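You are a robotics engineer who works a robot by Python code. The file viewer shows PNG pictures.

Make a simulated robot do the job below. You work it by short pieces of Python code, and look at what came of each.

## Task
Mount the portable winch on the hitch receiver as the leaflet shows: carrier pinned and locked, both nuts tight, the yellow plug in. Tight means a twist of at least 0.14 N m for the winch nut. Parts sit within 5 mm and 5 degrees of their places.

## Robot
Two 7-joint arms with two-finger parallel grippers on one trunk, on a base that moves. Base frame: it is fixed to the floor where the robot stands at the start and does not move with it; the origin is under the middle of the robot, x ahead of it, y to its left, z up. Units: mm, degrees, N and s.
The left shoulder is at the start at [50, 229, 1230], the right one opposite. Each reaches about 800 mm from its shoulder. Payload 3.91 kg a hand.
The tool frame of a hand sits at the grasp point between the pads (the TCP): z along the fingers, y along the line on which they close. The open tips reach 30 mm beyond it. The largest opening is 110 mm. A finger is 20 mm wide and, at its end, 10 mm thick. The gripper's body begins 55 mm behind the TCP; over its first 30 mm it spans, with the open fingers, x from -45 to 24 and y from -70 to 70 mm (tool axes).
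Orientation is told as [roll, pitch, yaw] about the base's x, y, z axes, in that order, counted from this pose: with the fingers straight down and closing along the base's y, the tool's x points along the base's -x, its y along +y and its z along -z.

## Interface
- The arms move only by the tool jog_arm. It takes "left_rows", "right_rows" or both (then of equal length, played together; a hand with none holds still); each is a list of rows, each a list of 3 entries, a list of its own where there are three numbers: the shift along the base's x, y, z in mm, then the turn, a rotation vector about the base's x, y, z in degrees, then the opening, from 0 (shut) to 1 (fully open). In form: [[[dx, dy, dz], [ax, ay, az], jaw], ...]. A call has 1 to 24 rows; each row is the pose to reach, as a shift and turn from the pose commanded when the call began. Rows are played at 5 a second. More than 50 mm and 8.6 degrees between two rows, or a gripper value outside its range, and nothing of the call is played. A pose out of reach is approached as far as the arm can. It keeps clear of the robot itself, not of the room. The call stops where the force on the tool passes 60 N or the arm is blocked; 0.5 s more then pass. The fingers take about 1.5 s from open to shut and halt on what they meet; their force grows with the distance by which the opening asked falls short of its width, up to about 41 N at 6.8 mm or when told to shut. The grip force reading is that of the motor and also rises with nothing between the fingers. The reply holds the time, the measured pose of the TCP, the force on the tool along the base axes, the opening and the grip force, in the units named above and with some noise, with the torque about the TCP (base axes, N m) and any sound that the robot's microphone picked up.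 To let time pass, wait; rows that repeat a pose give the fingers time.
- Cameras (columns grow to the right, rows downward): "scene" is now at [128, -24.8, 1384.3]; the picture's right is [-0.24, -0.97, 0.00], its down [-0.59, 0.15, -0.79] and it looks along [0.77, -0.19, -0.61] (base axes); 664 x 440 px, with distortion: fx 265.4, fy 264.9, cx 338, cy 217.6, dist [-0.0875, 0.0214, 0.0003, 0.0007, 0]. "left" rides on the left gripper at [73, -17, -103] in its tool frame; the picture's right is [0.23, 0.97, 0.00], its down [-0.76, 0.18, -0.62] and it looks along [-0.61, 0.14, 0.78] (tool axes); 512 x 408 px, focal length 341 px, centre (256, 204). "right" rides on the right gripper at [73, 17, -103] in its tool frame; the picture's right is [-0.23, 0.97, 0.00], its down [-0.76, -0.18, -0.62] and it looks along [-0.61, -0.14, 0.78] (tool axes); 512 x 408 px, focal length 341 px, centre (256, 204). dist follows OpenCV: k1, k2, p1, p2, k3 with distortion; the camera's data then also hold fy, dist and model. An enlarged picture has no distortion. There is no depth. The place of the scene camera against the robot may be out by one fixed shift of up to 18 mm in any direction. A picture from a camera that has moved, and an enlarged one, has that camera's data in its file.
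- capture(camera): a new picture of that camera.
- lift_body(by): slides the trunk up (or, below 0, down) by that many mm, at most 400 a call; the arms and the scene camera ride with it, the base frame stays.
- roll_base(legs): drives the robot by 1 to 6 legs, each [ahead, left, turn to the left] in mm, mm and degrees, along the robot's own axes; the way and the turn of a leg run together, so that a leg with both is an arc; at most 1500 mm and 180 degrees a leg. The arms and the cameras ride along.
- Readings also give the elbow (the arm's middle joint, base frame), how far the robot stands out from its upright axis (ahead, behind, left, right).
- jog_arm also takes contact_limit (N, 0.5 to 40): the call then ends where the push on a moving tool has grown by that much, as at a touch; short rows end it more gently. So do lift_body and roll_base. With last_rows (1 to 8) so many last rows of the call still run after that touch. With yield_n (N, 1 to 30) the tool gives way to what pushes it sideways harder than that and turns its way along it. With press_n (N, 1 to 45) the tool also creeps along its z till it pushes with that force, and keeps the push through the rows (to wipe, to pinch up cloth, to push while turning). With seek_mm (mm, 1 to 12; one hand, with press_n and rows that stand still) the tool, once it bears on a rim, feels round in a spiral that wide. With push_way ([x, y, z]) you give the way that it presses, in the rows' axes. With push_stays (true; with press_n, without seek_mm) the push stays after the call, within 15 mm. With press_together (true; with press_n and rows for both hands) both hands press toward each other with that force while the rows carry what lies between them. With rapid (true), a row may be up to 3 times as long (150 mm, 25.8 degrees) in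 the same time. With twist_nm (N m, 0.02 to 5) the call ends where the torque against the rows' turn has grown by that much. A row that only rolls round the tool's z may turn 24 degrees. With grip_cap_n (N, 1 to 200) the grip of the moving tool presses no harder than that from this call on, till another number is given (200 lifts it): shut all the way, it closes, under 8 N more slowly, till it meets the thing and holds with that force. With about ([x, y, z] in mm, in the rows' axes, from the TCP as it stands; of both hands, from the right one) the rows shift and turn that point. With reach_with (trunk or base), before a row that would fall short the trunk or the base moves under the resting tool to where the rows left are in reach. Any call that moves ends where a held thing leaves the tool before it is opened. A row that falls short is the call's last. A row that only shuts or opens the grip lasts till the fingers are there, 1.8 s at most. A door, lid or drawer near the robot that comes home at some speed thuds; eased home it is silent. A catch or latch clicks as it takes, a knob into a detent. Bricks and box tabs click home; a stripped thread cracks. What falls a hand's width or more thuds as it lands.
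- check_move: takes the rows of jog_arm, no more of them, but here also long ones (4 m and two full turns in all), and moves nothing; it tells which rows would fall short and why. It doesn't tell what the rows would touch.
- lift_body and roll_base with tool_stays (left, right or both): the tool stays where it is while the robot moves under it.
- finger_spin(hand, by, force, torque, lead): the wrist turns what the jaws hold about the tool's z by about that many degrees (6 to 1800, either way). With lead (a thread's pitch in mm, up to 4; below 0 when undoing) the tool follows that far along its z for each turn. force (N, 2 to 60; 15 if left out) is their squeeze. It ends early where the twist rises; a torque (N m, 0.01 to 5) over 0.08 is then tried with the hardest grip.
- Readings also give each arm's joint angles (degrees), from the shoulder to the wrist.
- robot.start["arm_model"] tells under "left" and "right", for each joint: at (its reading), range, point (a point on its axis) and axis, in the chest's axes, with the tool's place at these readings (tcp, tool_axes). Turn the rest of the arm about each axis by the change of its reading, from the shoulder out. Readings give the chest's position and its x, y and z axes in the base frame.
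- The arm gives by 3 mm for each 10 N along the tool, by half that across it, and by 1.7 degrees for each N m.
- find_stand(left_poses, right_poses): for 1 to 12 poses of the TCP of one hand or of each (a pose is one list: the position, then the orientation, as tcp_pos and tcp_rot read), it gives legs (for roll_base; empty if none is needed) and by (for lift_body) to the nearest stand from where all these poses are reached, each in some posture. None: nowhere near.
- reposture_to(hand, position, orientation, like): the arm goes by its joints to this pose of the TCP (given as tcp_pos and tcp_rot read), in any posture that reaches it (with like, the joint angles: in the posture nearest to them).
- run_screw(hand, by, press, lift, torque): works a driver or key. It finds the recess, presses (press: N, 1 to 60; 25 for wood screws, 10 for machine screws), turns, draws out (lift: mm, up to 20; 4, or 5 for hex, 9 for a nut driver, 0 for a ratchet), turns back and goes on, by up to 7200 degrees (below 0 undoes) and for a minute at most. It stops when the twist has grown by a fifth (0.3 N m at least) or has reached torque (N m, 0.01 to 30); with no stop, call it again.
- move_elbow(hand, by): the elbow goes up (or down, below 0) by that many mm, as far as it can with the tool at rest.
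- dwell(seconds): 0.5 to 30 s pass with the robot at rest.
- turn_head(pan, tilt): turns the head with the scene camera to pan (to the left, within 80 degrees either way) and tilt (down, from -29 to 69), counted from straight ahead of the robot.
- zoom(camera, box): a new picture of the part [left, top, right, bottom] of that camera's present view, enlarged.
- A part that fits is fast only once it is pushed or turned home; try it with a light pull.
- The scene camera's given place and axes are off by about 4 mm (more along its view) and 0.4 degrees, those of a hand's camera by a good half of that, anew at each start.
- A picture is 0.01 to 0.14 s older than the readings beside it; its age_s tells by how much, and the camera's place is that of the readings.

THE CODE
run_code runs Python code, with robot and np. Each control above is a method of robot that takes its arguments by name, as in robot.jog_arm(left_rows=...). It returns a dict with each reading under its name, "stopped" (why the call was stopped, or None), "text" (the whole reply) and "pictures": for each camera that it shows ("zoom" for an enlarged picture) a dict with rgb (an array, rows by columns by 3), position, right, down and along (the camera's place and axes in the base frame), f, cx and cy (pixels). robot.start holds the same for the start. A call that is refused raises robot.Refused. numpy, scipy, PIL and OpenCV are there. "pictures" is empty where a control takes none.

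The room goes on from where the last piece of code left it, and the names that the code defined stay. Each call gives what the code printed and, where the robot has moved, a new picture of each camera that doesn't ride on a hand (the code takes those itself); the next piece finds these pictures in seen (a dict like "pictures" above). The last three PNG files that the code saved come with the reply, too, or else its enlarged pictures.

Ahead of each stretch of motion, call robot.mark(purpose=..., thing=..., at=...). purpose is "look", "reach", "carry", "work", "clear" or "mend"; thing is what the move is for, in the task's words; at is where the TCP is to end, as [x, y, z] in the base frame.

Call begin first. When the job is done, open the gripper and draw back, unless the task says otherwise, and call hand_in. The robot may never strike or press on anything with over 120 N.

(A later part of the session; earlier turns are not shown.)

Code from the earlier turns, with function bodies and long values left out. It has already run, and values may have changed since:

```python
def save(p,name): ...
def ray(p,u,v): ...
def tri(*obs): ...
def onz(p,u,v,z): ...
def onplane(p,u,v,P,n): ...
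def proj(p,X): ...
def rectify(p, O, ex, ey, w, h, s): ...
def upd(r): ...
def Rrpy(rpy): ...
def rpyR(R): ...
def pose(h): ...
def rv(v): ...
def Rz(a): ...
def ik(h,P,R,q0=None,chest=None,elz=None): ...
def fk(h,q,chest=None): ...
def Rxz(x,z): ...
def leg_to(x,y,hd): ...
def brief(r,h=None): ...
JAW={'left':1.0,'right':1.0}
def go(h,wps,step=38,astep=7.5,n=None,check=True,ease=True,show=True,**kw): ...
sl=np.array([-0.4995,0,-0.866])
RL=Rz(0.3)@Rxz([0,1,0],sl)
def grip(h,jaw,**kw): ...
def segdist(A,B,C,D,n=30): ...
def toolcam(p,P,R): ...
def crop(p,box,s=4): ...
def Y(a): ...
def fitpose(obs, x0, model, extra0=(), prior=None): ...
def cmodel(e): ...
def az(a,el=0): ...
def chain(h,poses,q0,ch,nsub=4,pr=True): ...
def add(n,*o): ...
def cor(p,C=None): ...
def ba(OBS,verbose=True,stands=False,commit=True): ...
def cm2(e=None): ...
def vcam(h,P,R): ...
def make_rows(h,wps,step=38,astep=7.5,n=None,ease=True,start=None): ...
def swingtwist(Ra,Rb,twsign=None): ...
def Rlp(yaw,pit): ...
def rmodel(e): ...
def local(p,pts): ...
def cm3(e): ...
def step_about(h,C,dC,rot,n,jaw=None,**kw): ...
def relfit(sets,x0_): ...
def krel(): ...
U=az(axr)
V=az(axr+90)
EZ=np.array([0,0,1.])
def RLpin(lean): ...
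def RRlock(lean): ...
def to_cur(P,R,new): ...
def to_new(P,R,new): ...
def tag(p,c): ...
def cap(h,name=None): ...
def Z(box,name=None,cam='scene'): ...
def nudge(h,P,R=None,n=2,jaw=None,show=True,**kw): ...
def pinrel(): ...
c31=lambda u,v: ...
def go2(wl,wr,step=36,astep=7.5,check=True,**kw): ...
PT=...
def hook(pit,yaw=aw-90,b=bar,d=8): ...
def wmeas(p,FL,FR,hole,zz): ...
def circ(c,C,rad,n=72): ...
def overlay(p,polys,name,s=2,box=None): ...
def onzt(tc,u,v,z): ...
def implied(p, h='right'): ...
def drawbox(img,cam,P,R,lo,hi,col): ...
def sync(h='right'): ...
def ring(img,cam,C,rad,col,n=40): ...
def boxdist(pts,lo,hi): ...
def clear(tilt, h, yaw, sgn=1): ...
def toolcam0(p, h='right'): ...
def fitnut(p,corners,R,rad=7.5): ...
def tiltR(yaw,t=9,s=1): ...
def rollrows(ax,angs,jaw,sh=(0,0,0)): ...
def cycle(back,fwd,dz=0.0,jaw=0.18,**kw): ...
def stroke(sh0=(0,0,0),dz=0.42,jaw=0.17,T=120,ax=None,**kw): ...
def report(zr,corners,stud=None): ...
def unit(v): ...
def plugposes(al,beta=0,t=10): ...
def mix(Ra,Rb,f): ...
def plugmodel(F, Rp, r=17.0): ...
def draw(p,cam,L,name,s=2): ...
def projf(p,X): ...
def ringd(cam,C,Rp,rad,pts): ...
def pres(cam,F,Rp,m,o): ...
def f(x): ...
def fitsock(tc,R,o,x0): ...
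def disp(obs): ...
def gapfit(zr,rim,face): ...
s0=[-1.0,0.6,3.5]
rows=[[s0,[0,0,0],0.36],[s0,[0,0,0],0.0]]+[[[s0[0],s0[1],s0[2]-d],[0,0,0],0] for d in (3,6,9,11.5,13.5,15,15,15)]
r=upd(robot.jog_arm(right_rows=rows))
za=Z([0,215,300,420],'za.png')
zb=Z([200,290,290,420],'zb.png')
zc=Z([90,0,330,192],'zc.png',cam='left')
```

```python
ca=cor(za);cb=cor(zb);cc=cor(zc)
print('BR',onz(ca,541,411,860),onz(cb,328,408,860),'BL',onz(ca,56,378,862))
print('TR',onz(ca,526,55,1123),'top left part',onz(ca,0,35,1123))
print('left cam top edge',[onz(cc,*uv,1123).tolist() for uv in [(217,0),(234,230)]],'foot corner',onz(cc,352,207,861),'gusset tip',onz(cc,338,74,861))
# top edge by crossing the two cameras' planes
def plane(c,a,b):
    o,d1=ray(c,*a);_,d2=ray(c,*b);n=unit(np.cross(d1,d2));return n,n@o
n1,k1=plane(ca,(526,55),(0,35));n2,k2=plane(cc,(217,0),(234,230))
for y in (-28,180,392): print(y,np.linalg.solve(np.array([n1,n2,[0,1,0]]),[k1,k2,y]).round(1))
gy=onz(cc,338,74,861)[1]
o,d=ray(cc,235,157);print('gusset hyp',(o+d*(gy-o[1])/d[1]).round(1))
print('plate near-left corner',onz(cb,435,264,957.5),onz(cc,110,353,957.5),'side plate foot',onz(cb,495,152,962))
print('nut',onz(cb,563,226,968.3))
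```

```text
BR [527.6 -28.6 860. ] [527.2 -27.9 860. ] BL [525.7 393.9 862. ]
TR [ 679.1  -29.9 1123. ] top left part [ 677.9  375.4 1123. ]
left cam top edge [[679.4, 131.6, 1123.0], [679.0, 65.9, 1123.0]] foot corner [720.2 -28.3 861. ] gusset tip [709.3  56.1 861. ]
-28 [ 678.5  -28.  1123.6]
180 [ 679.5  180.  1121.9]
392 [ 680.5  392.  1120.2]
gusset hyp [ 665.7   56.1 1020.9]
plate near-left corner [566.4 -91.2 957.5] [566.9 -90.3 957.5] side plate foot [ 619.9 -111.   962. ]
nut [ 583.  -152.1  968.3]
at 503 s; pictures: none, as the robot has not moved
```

```python
def onx(c,u,v,x):
    o,d=ray(c,u,v);return (o+d*(x-o[0])/d[0]).round(1)
print('knob end',onx(ca,561,163,660),onx(ca,571,180,654),'housing end',onx(ca,581,190,640),onx(ca,585,208,632),onx(ca,601,115,678))
print('left cam knob',onz(cc,276,350,1015),onz(cc,262,328,1010),'housing',onz(cc,321,385,1012),onz(cc,285,346,1012))
# winch points (world)
Wc=np.array([658.5,-157.5,0]);pts=[]
for t in np.arange(0,360,10):
    e_=U*np.cos(np.radians(t))+EZ*np.sin(np.radians(t))
    for b in np.arange(52,96,4): pts.append(Wc+V*b+40*e_+[0,0,1012])
    for b in np.arange(96,118,3): pts.append(Wc+V*b+15*e_+[0,0,1012])
    for b in np.arange(-40,48,4): pts.append(Wc+V*b+6.5*e_+[0,0,1099])
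for z in np.arange(962,1059,4):
    for b in (42,52): pts.append(Wc+V*b-41.5*U+[0,0,z])
for b in np.arange(-60,61,4):
    for z in (952,958): pts.append(np.array([583,-152.5,z])-20.5*U+V*b)
for b in np.arange(-26,27,4): pts.append(np.array([583,-152.5,905])-19*U+V*b)
for a in np.arange(-20,170,5): pts.append(np.array([583,-152.5,955])+a*U+V*60)
WP=np.array(pts)
LP=[]
for t in np.linspace(0,1,80):
    for y in np.arange(-29,110,3.): LP.append([527+152*t+4.3,y,860+263*t-2.5])
for t in np.linspace(0,1,70):
    for f_ in np.linspace(0,1,25): LP.append((np.array([709.3,54,861])*(1-t)+np.array([651,54,1075])*t)*f_+(1-f_)*np.array([530+121*t,54,861+214*t]))
LP=np.array(LP)
from scipy.spatial import cKDTree
tree=cKDTree(WP);Cg=np.array([675,181.5,1113.5])
cor0=np.array([[674.2,-150,1122.5],[674.4,270.6,1123.4],[522,-147.8,859.4],[520.9,270,862],[715.5,-148,861],[715.5,271,861]]);corn=cor0+[4.6,120.5,0]
def test(dx,dy,yaw):
    Q=(LP-Cg)@Rz(yaw).T+Cg+[dx,dy,0];d=tree.query(Q)[0];nb=80*47
    C2=(corn-Cg)@Rz(yaw).T+Cg+[dx,dy,0]
    return 'board %.0f gusset %.0f'%(d[:nb].min(),d[nb:].min()),'corners',np.linalg.norm((C2-cor0)[:,:2],axis=1).round(),'centre %.0f'%np.linalg.norm((C2-cor0).mean(0)[:2])
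for c_ in [(-32,-100,-2),(-30,-100,-3),(-28,-104,-4),(-35,-104,-1),(-25,-100,-5),(-30,-96,-2)]: print(c_,*test(*c_))
```

```text
knob end [ 660.   -38.  1016.5] [ 654.   -45.  1001.4] housing end [ 640.   -59.4 1011.1] [632.  -62.4 998. ] [ 678.   -74.  1058.9]
left cam knob [ 679.3  -48.8 1015. ] [ 671.8  -38.2 1010. ] housing [ 703.7  -73.5 1012. ] [ 684.1  -48.  1012. ]
(-32, -100, -2) board 10 gusset 17 corners [40. 29. 43. 32. 40. 28.] centre 35
(-30, -100, -3) board 11 gusset 17 corners [42. 25. 46. 31. 41. 23.] centre 34
(-28, -104, -4) board 12 gusset 14 corners [42. 18. 47. 28. 41. 16.] centre 30
(-35, -104, -1) board 9 gusset 14 corners [38. 31. 39. 33. 38. 31.] centre 35
(-25, -100, -5) board 12 gusset 17 corners [44. 19. 51. 33. 42. 16.] centre 31
(-30, -96, -2) board 8 gusset 15 corners [41. 30. 44. 35. 40. 29.] centre 36
at 503 s; pictures: none, as the robot has not moved
```

```python
P,R=pose('right');Pl,Rl=pose('left');slv=np.array(sl)
Lg=np.array([675,182,1113.5]);Lpre=Lg-55*slv
Pb=P-125*R[:,2]+[0,0,14]
robot.mark(purpose='clear',thing='yellow plug',at=[float(a) for a in Pb])
pre=[[[0,0,6],[0,0,0],0],[[0,0,11],[0,0,0],0],[[0,0,12],[0,0,0],0],[[0,0,12],[0,0,0],0.44]]
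JAW['right']=0.44
tail=make_rows('right',[(P-40*R[:,2]+[0,0,2],R,0.44),(Pb,R,0.44)],n=10)
rr=pre+[[[t[0][0],t[0][1],t[0][2]+12],t[1],t[2]] for t in tail]
rl=[[[0,0,0],[0,0,0],JAW['left']]]*4+make_rows('left',[((712,165,1205),mix(Rl,RL,0.7),0.32),(Lpre,RL,0.3)],n=10)
c=robot.check_move(left_rows=rl,right_rows=rr)['text'];print(c)
if 'every row' in c:
    r=upd(robot.jog_arm(left_rows=rl,right_rows=rr));JAW['left']=0.3;brief(r)
    pr=cap('right','r.png');pl=cap('left','l.png');zk=Z([270,140,420,300],'zk.png')
```

```text
every row is in reach
t 506.8
stopped: None
left pos [704.5, 183.2, 1158.9] rot [-30.3, -0.2, -89.7] F [0.0, 0.3, 0.4] M [0.0, 0.0, 0.02] open 33.2 grip 0.1 q [125.9, 44.3, -135.3, 75.7, 127.2, -109.2, -74.2] elbow [508.4, 244.8, 1368.2]
right pos [833.1, -124.8, 1143.1] rot [0.6, -43.4, -29.8] F [-0.6, -0.2, 0.1] M [0.01, 0.0, -0.01] open 48.7 grip 0.1 q [91.2, -7.0, -83.8, 71.3, 46.7, -108.8, 102.0] elbow [658.4, -356.0, 1251.0]
left joints allow a turn about the tool's z of: [100.0, -250.0]
right joints allow a turn about the tool's z of: [80.0, -280.0]
base [290.6, -202.5, 3.6] chest [292.7, -206.6, 1241.2]
at 507 s; pictures: scene, r.png, l.png, zk.png
```

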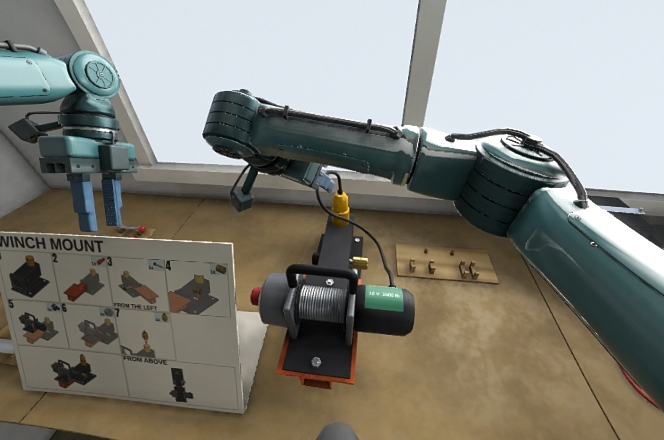

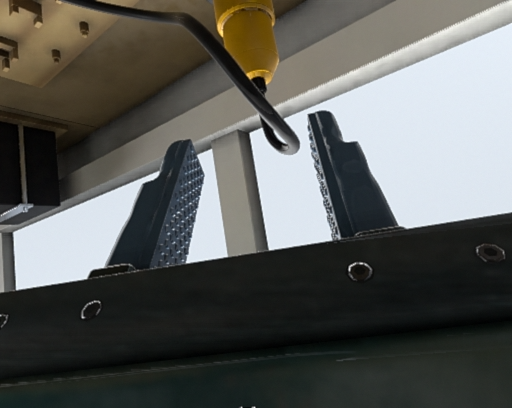

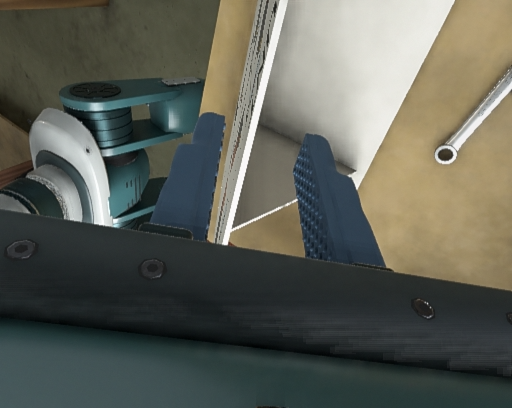

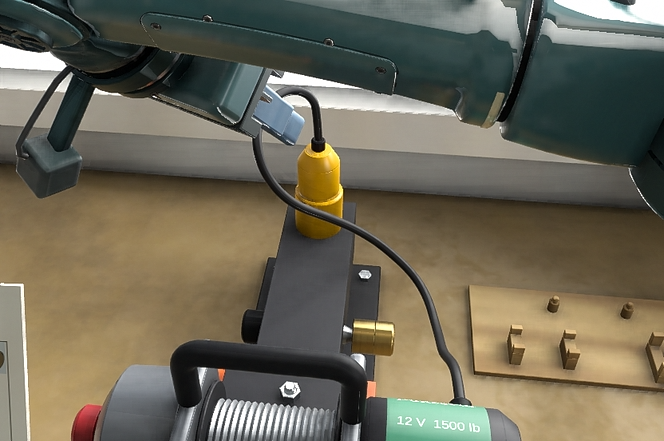

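```python
zl=Z([170,70,370,250],'zl.png',cam='left');Pl,Rl=pose('left');tl=toolcam0(pl,'left')
for uv in [(283,3),(260,110),(229,240)]:
    o,d=ray(tl,*uv);ow=Pl+Rl@o;dw=Rl@d
    for z in (1122,1126):
        X=ow+dw*(z-ow[2])/dw[2];print(uv,X.round(1),(Rl.T@(X-Pl)).round(1))
print('finger tips',onzt(tl,225,116,31).round(1),onzt(tl,305,135,31).round(1))
```

```text
(283, 3) [ 676.3  236.2 1122. ] [53.3 -5.6 45.8]
(283, 3) [ 678.1  236.8 1126. ] [53.9 -6.  41.4]
(260, 110) [ 677.6  194.2 1122. ] [11.2 -4.6 45.4]
(260, 110) [ 679.4  196.  1126. ] [13.1 -5.  41. ]
(229, 240) [ 678.3  111.3 1122. ] [-71.7  -4.2  45.5]
(229, 240) [ 680.1  115.6 1126. ] [-67.3  -4.7  41.1]
finger tips [ 11.6 -19.3  31. ] [10.7 14.9 31. ]
at 507 s; pictures: zl.png
```

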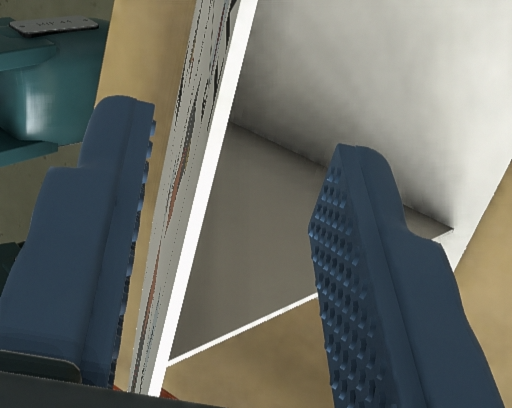

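```python
P,R=pose('right')
robot.mark(purpose='reach',thing='leaflet',at=[float(a) for a in Lg])
Rr=Y(5)
wr=[((800,-150,1188),mix(R,Rr,0.25),0.5),((715,-310,1205),mix(R,Rr,0.75),0.6),((640,-430,1170),Rr,0.6)]
wl=[(Lg-32*slv,RL,0.3),(Lg,RL,0.22)]
r=go2(wl,wr,step=34)
pl=cap('left','l.png')
```

```text
14 rows
t 510.3
stopped: None
left pos [675.6, 181.8, 1114.0] rot [-29.9, -0.2, -89.6] F [-0.1, -0.3, 0.0] M [0.0, -0.01, 0.01] open 24.4 grip 0.1 q [122.2, 52.0, -131.4, 86.5, 121.6, -104.8, -68.2] elbow [490.2, 271.9, 1338.1]
right pos [638.8, -429.7, 1171.0] rot [0.1, 0.3, 5.0] F [0.6, 0.9, 0.1] M [0.02, 0.03, 0.0] open 66.0 grip 0.0 q [105.2, 65.2, -81.3, 127.4, 109.4, -103.5, 63.9] elbow [517.2, -698.1, 1286.9]
left joints allow a turn about the tool's z of: [110.0, -240.0]
right joints allow a turn about the tool's z of: [110.0, -240.0]
base [290.6, -202.5, 3.6] chest [293.3, -205.8, 1242.4]
at 510 s; pictures: scene, l.png
```

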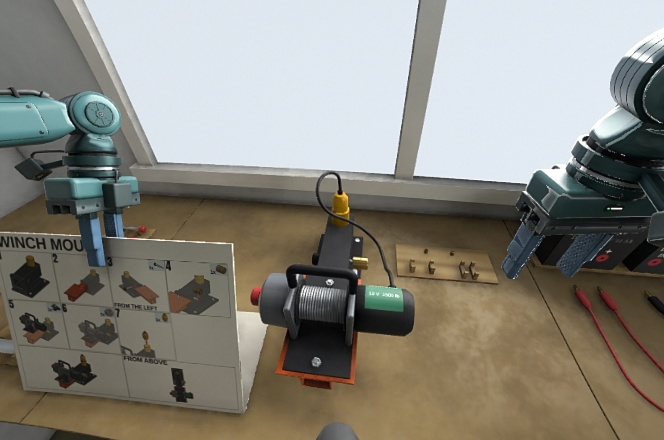

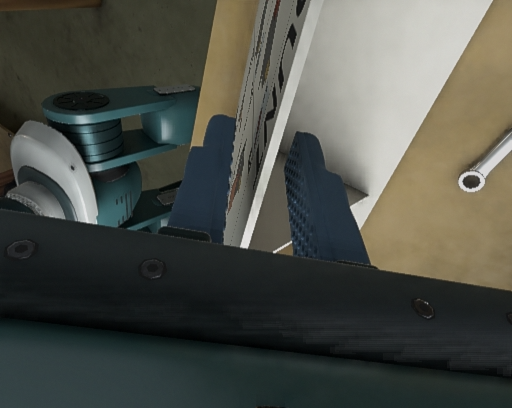

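```python
z1=Z([310,165,385,235],'z1.png');z2=Z([305,240,385,295],'z2.png');z3=Z([245,260,420,395],'z3.png')
```

```text
at 510 s; pictures: z1.png, z2.png, z3.png
```

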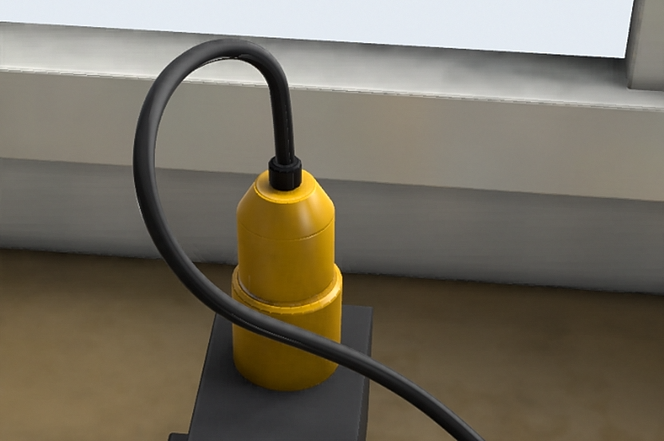

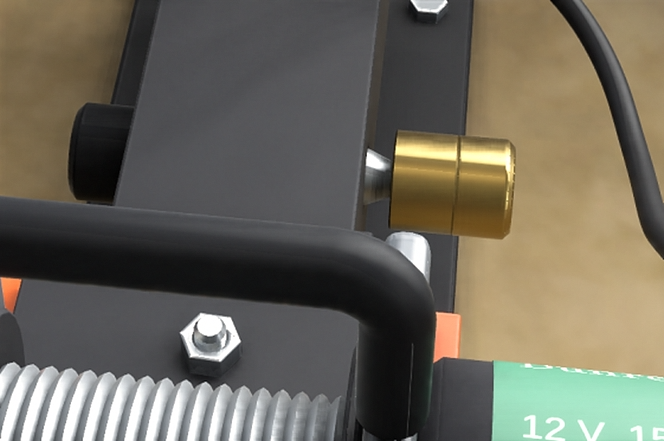

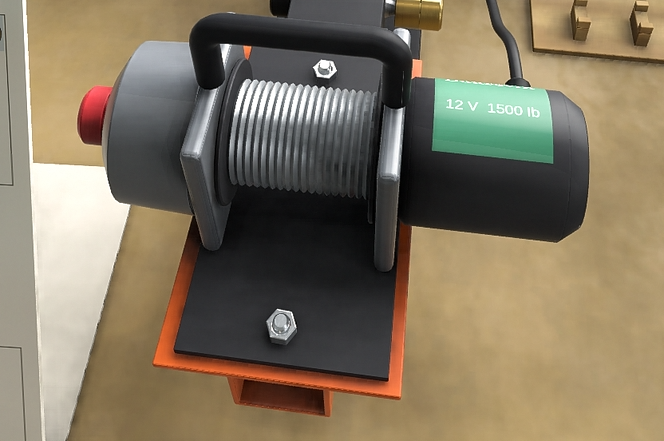

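```python
robot.mark(purpose='reach',thing='leaflet',at=[675.6,181.8,1114])
r=grip('left',0.0,grip_cap_n=200)
Pl,Rl=pose('left');Lt=np.array([643,77.5,1114.0]);Rt_=Rz(-2)@Rl
robot.mark(purpose='carry',thing='leaflet',at=[float(a) for a in Lt])
w=[(Pl+[-3,0,7],Rl,0),(Pl+[-28,-18,9],Rz(-1)@Rl,0),(Pl+[-35,-60,9],Rt_,0),(Lt+[-1,2,7],Rt_,0)]
r=go('left',w,step=14,contact_limit=8)
pl=cap('left','l.png');z3=Z([150,220,400,425],'z3.png')
```

```text
t 511.1
stopped: None
left pos [675.6, 181.7, 1114.3] rot [-29.9, -0.2, -89.6] F [0.0, 0.1, -0.3] M [0.04, 0.13, -0.03] open 2.4 grip 40.8 q [122.2, 52.0, -131.4, 86.5, 121.7, -104.9, -68.3] elbow [490.2, 271.9, 1338.1]
left joints allow a turn about the tool's z of: [110.0, -240.0]
base [290.6, -202.5, 3.6] chest [293.3, -205.8, 1242.5]
11 rows
t 516.5
stopped: None
left pos [642.3, 78.1, 1120.4] rot [-29.6, -0.1, -91.7] F [-0.4, 0.2, -2.7] M [0.04, -0.14, 0.01] open 2.4 grip 40.6 q [123.4, 47.5, -126.4, 102.1, 128.4, -99.1, -51.3] elbow [505.4, 254.3, 1352.9]
left joints allow a turn about the tool's z of: [130.0, -230.0]
base [290.6, -202.5, 3.6] chest [292.9, -206.8, 1239.9]
at 517 s; pictures: scene, l.png, z3.png
```

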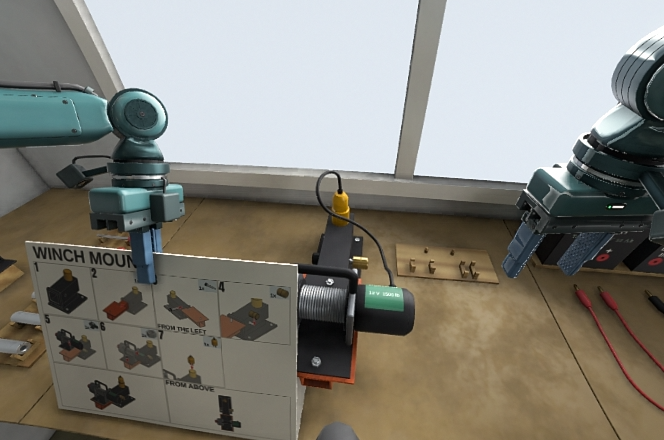

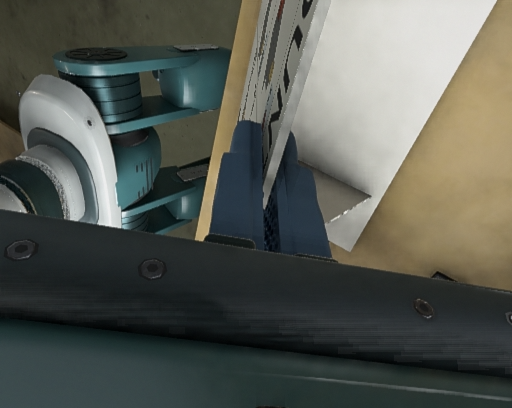

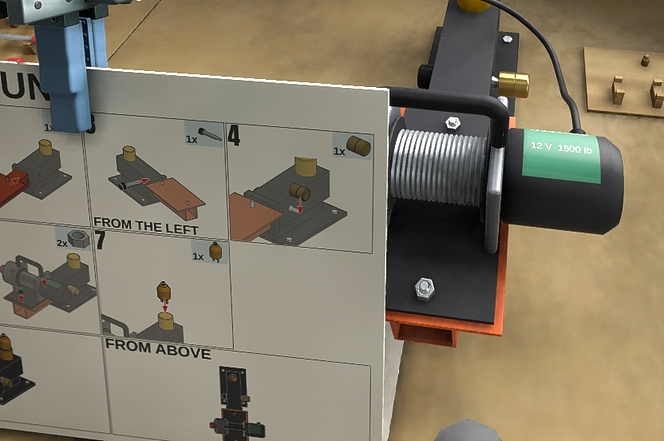

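```python
robot.mark(purpose='carry',thing='leaflet',at=[643,77.5,1114])
rows=[[[0.3,0,-d],[0,0,0],0] for d in (1.8,3.6,5,6.2,7.2,8.2,9.2)]
r=upd(robot.jog_arm(left_rows=rows,contact_limit=3));brief(r,'left')
ps=cap('scene','s.png');cs=cor(ps)
```

```text
t 518.3
stopped: stopped in row 6 (left hand): the force on the tool changed by as much as was asked; the commanded pose now lies on the row's line, as far along as the tool got
left pos [642.5, 80.6, 1115.6] rot [-29.7, -0.1, -91.7] F [0.9, -0.2, -2.5] M [-0.06, -0.12, -0.03] open 2.4 grip 41.1 q [122.6, 47.7, -126.4, 102.2, 127.9, -98.6, -51.4] elbow [507.1, 254.7, 1347.0]
left joints allow a turn about the tool's z of: [130.0, -230.0]
stopped in row 6 (left hand): the force on the tool changed by as much as was asked; the commanded pose now lies on the row's line, as far along as the tool got
base [290.6, -202.5, 3.6] chest [292.9, -206.8, 1239.9]
at 518 s; pictures: scene, s.png
```

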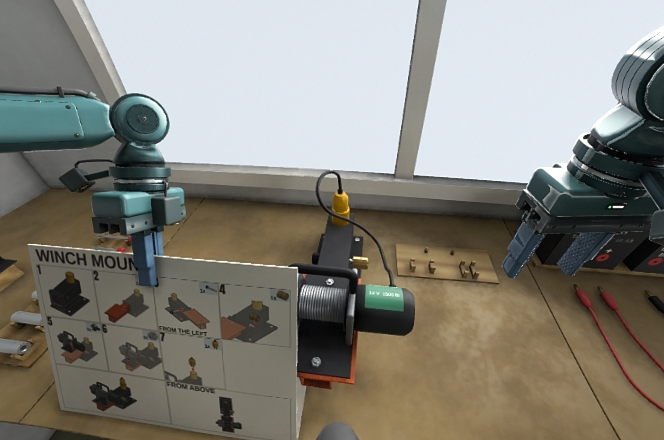

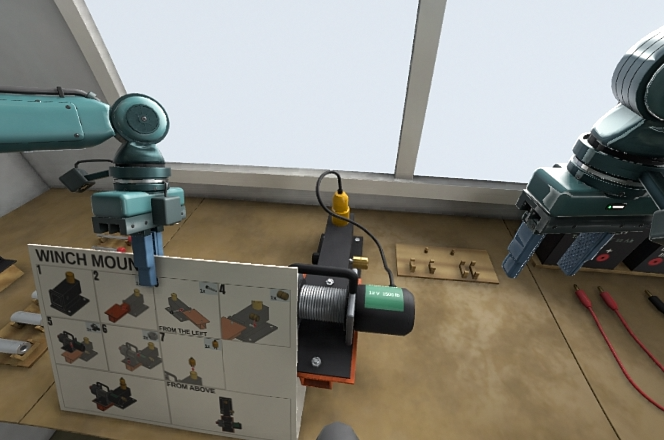

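```python
Pl,Rl=pose('left')
robot.mark(purpose='clear',thing='leaflet',at=[640,170,1260])
rows=[[[0,-1,-1.8],[0,0,0],0],[[0,-1,-1.8],[0,0,0],0.28]]
JAW['left']=0.28
rows+=make_rows('left',[(Pl-50*Rl[:,2],Rl,0.32),((668,115,1222),mix(Rl,Y(-80),0.5),0.5),((620,175,1255),Y(-80),0.6)],step=26)
c=robot.check_move(left_rows=rows)['text'];print(len(rows),c)
if 'every row' in c:
    r=upd(robot.jog_arm(left_rows=rows));JAW['left']=0.6;brief(r)
    ps=cap('scene');za=Z([10,225,330,440],'za.png');pl=cap('left','l.png')
```

```text
13 every row is in reach
t 522.2
stopped: None
left pos [619.0, 173.1, 1254.4] rot [0.2, 0.3, -80.1] F [-0.6, 0.4, 0.9] M [0.02, 0.0, 0.01] open 65.9 grip 0.0 q [149.5, 70.8, -120.2, 109.7, 115.8, -109.3, -45.6] elbow [377.2, 315.3, 1338.4]
right pos [638.9, -429.9, 1170.9] rot [0.1, 0.3, 5.0] F [-0.1, 0.7, 0.2] M [-0.01, 0.04, -0.03] open 66.0 grip 0.2 q [105.3, 65.1, -81.2, 127.3, 109.5, -103.7, 63.9] elbow [516.1, -695.7, 1278.2]
left joints allow a turn about the tool's z of: [130.0, -220.0]
base [290.6, -202.5, 3.6] chest [291.6, -207.3, 1240.5]
at 522 s; pictures: scene, za.png, l.png
```

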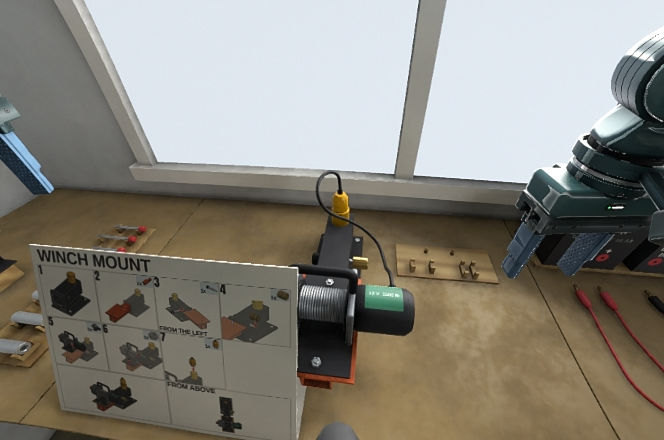

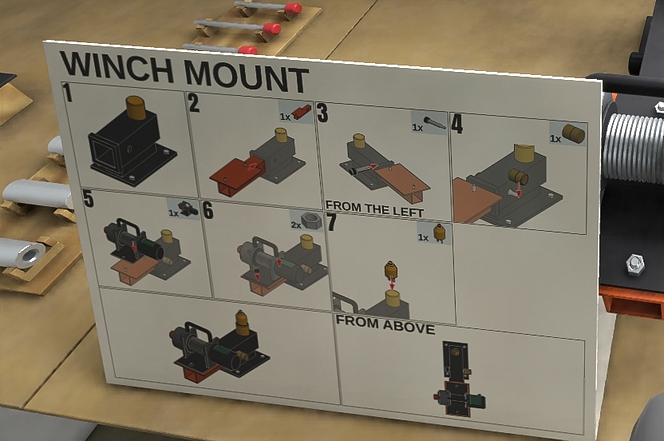

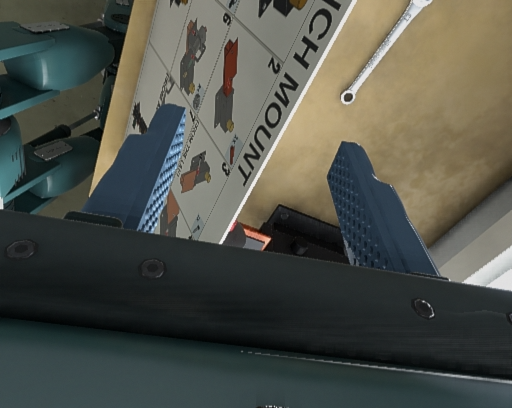

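```python
ca=cor(za)
for n,uv,z,o in [('TR',(602,81),1123,PT['lTR']),('TL',(44,41),1123,PT['lTL']),('BL',(107,383),862,PT['lBL'])]:
    X=onz(ca,*uv,z);print(n,X,(X-o)[:2].round(1),np.linalg.norm((X-o)[:2]).round(1))
z1=Z([290,165,425,395],'z1.png');z2=Z([320,240,385,290],'z2.png');pr=cap('right','r.png')
```

```text
TR [ 640.  -131.5 1123. ] [-34.2  18.5] 38.9
TL [ 654.   289.8 1123. ] [-20.4  19.2] 28.0
BL [502.1 296.  862. ] [-18.8  26. ] 32.1
at 522 s; pictures: z1.png, z2.png, r.png
```

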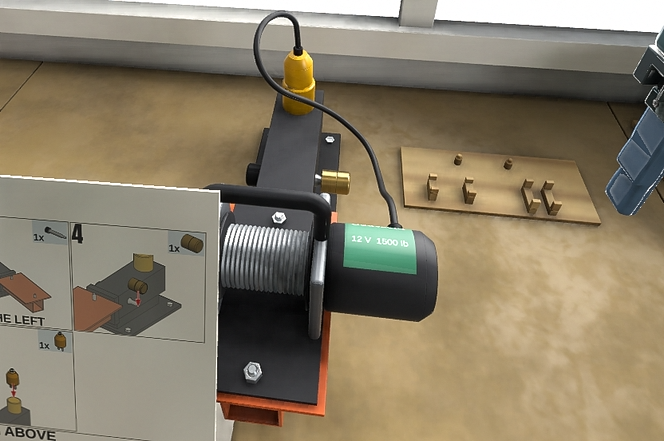

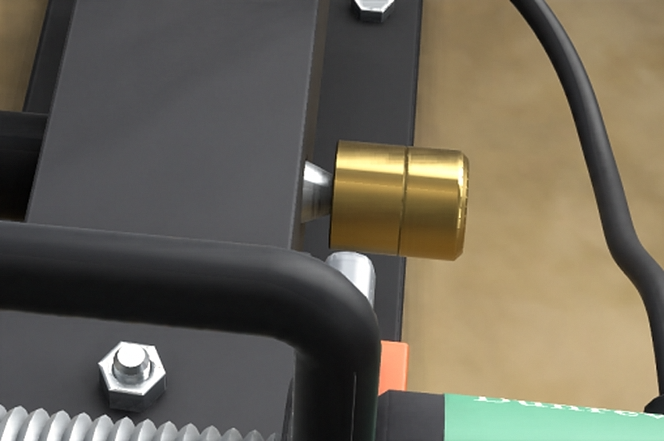

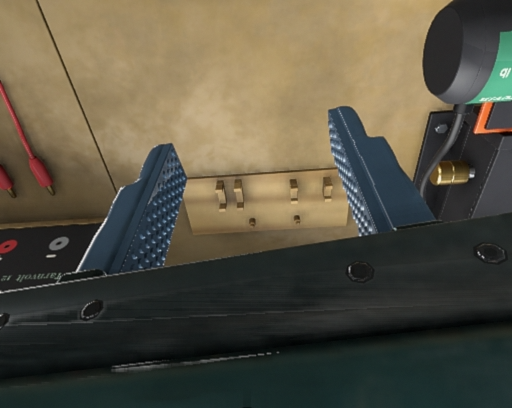

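Request:
hand_in()

```text
Handed in.
```

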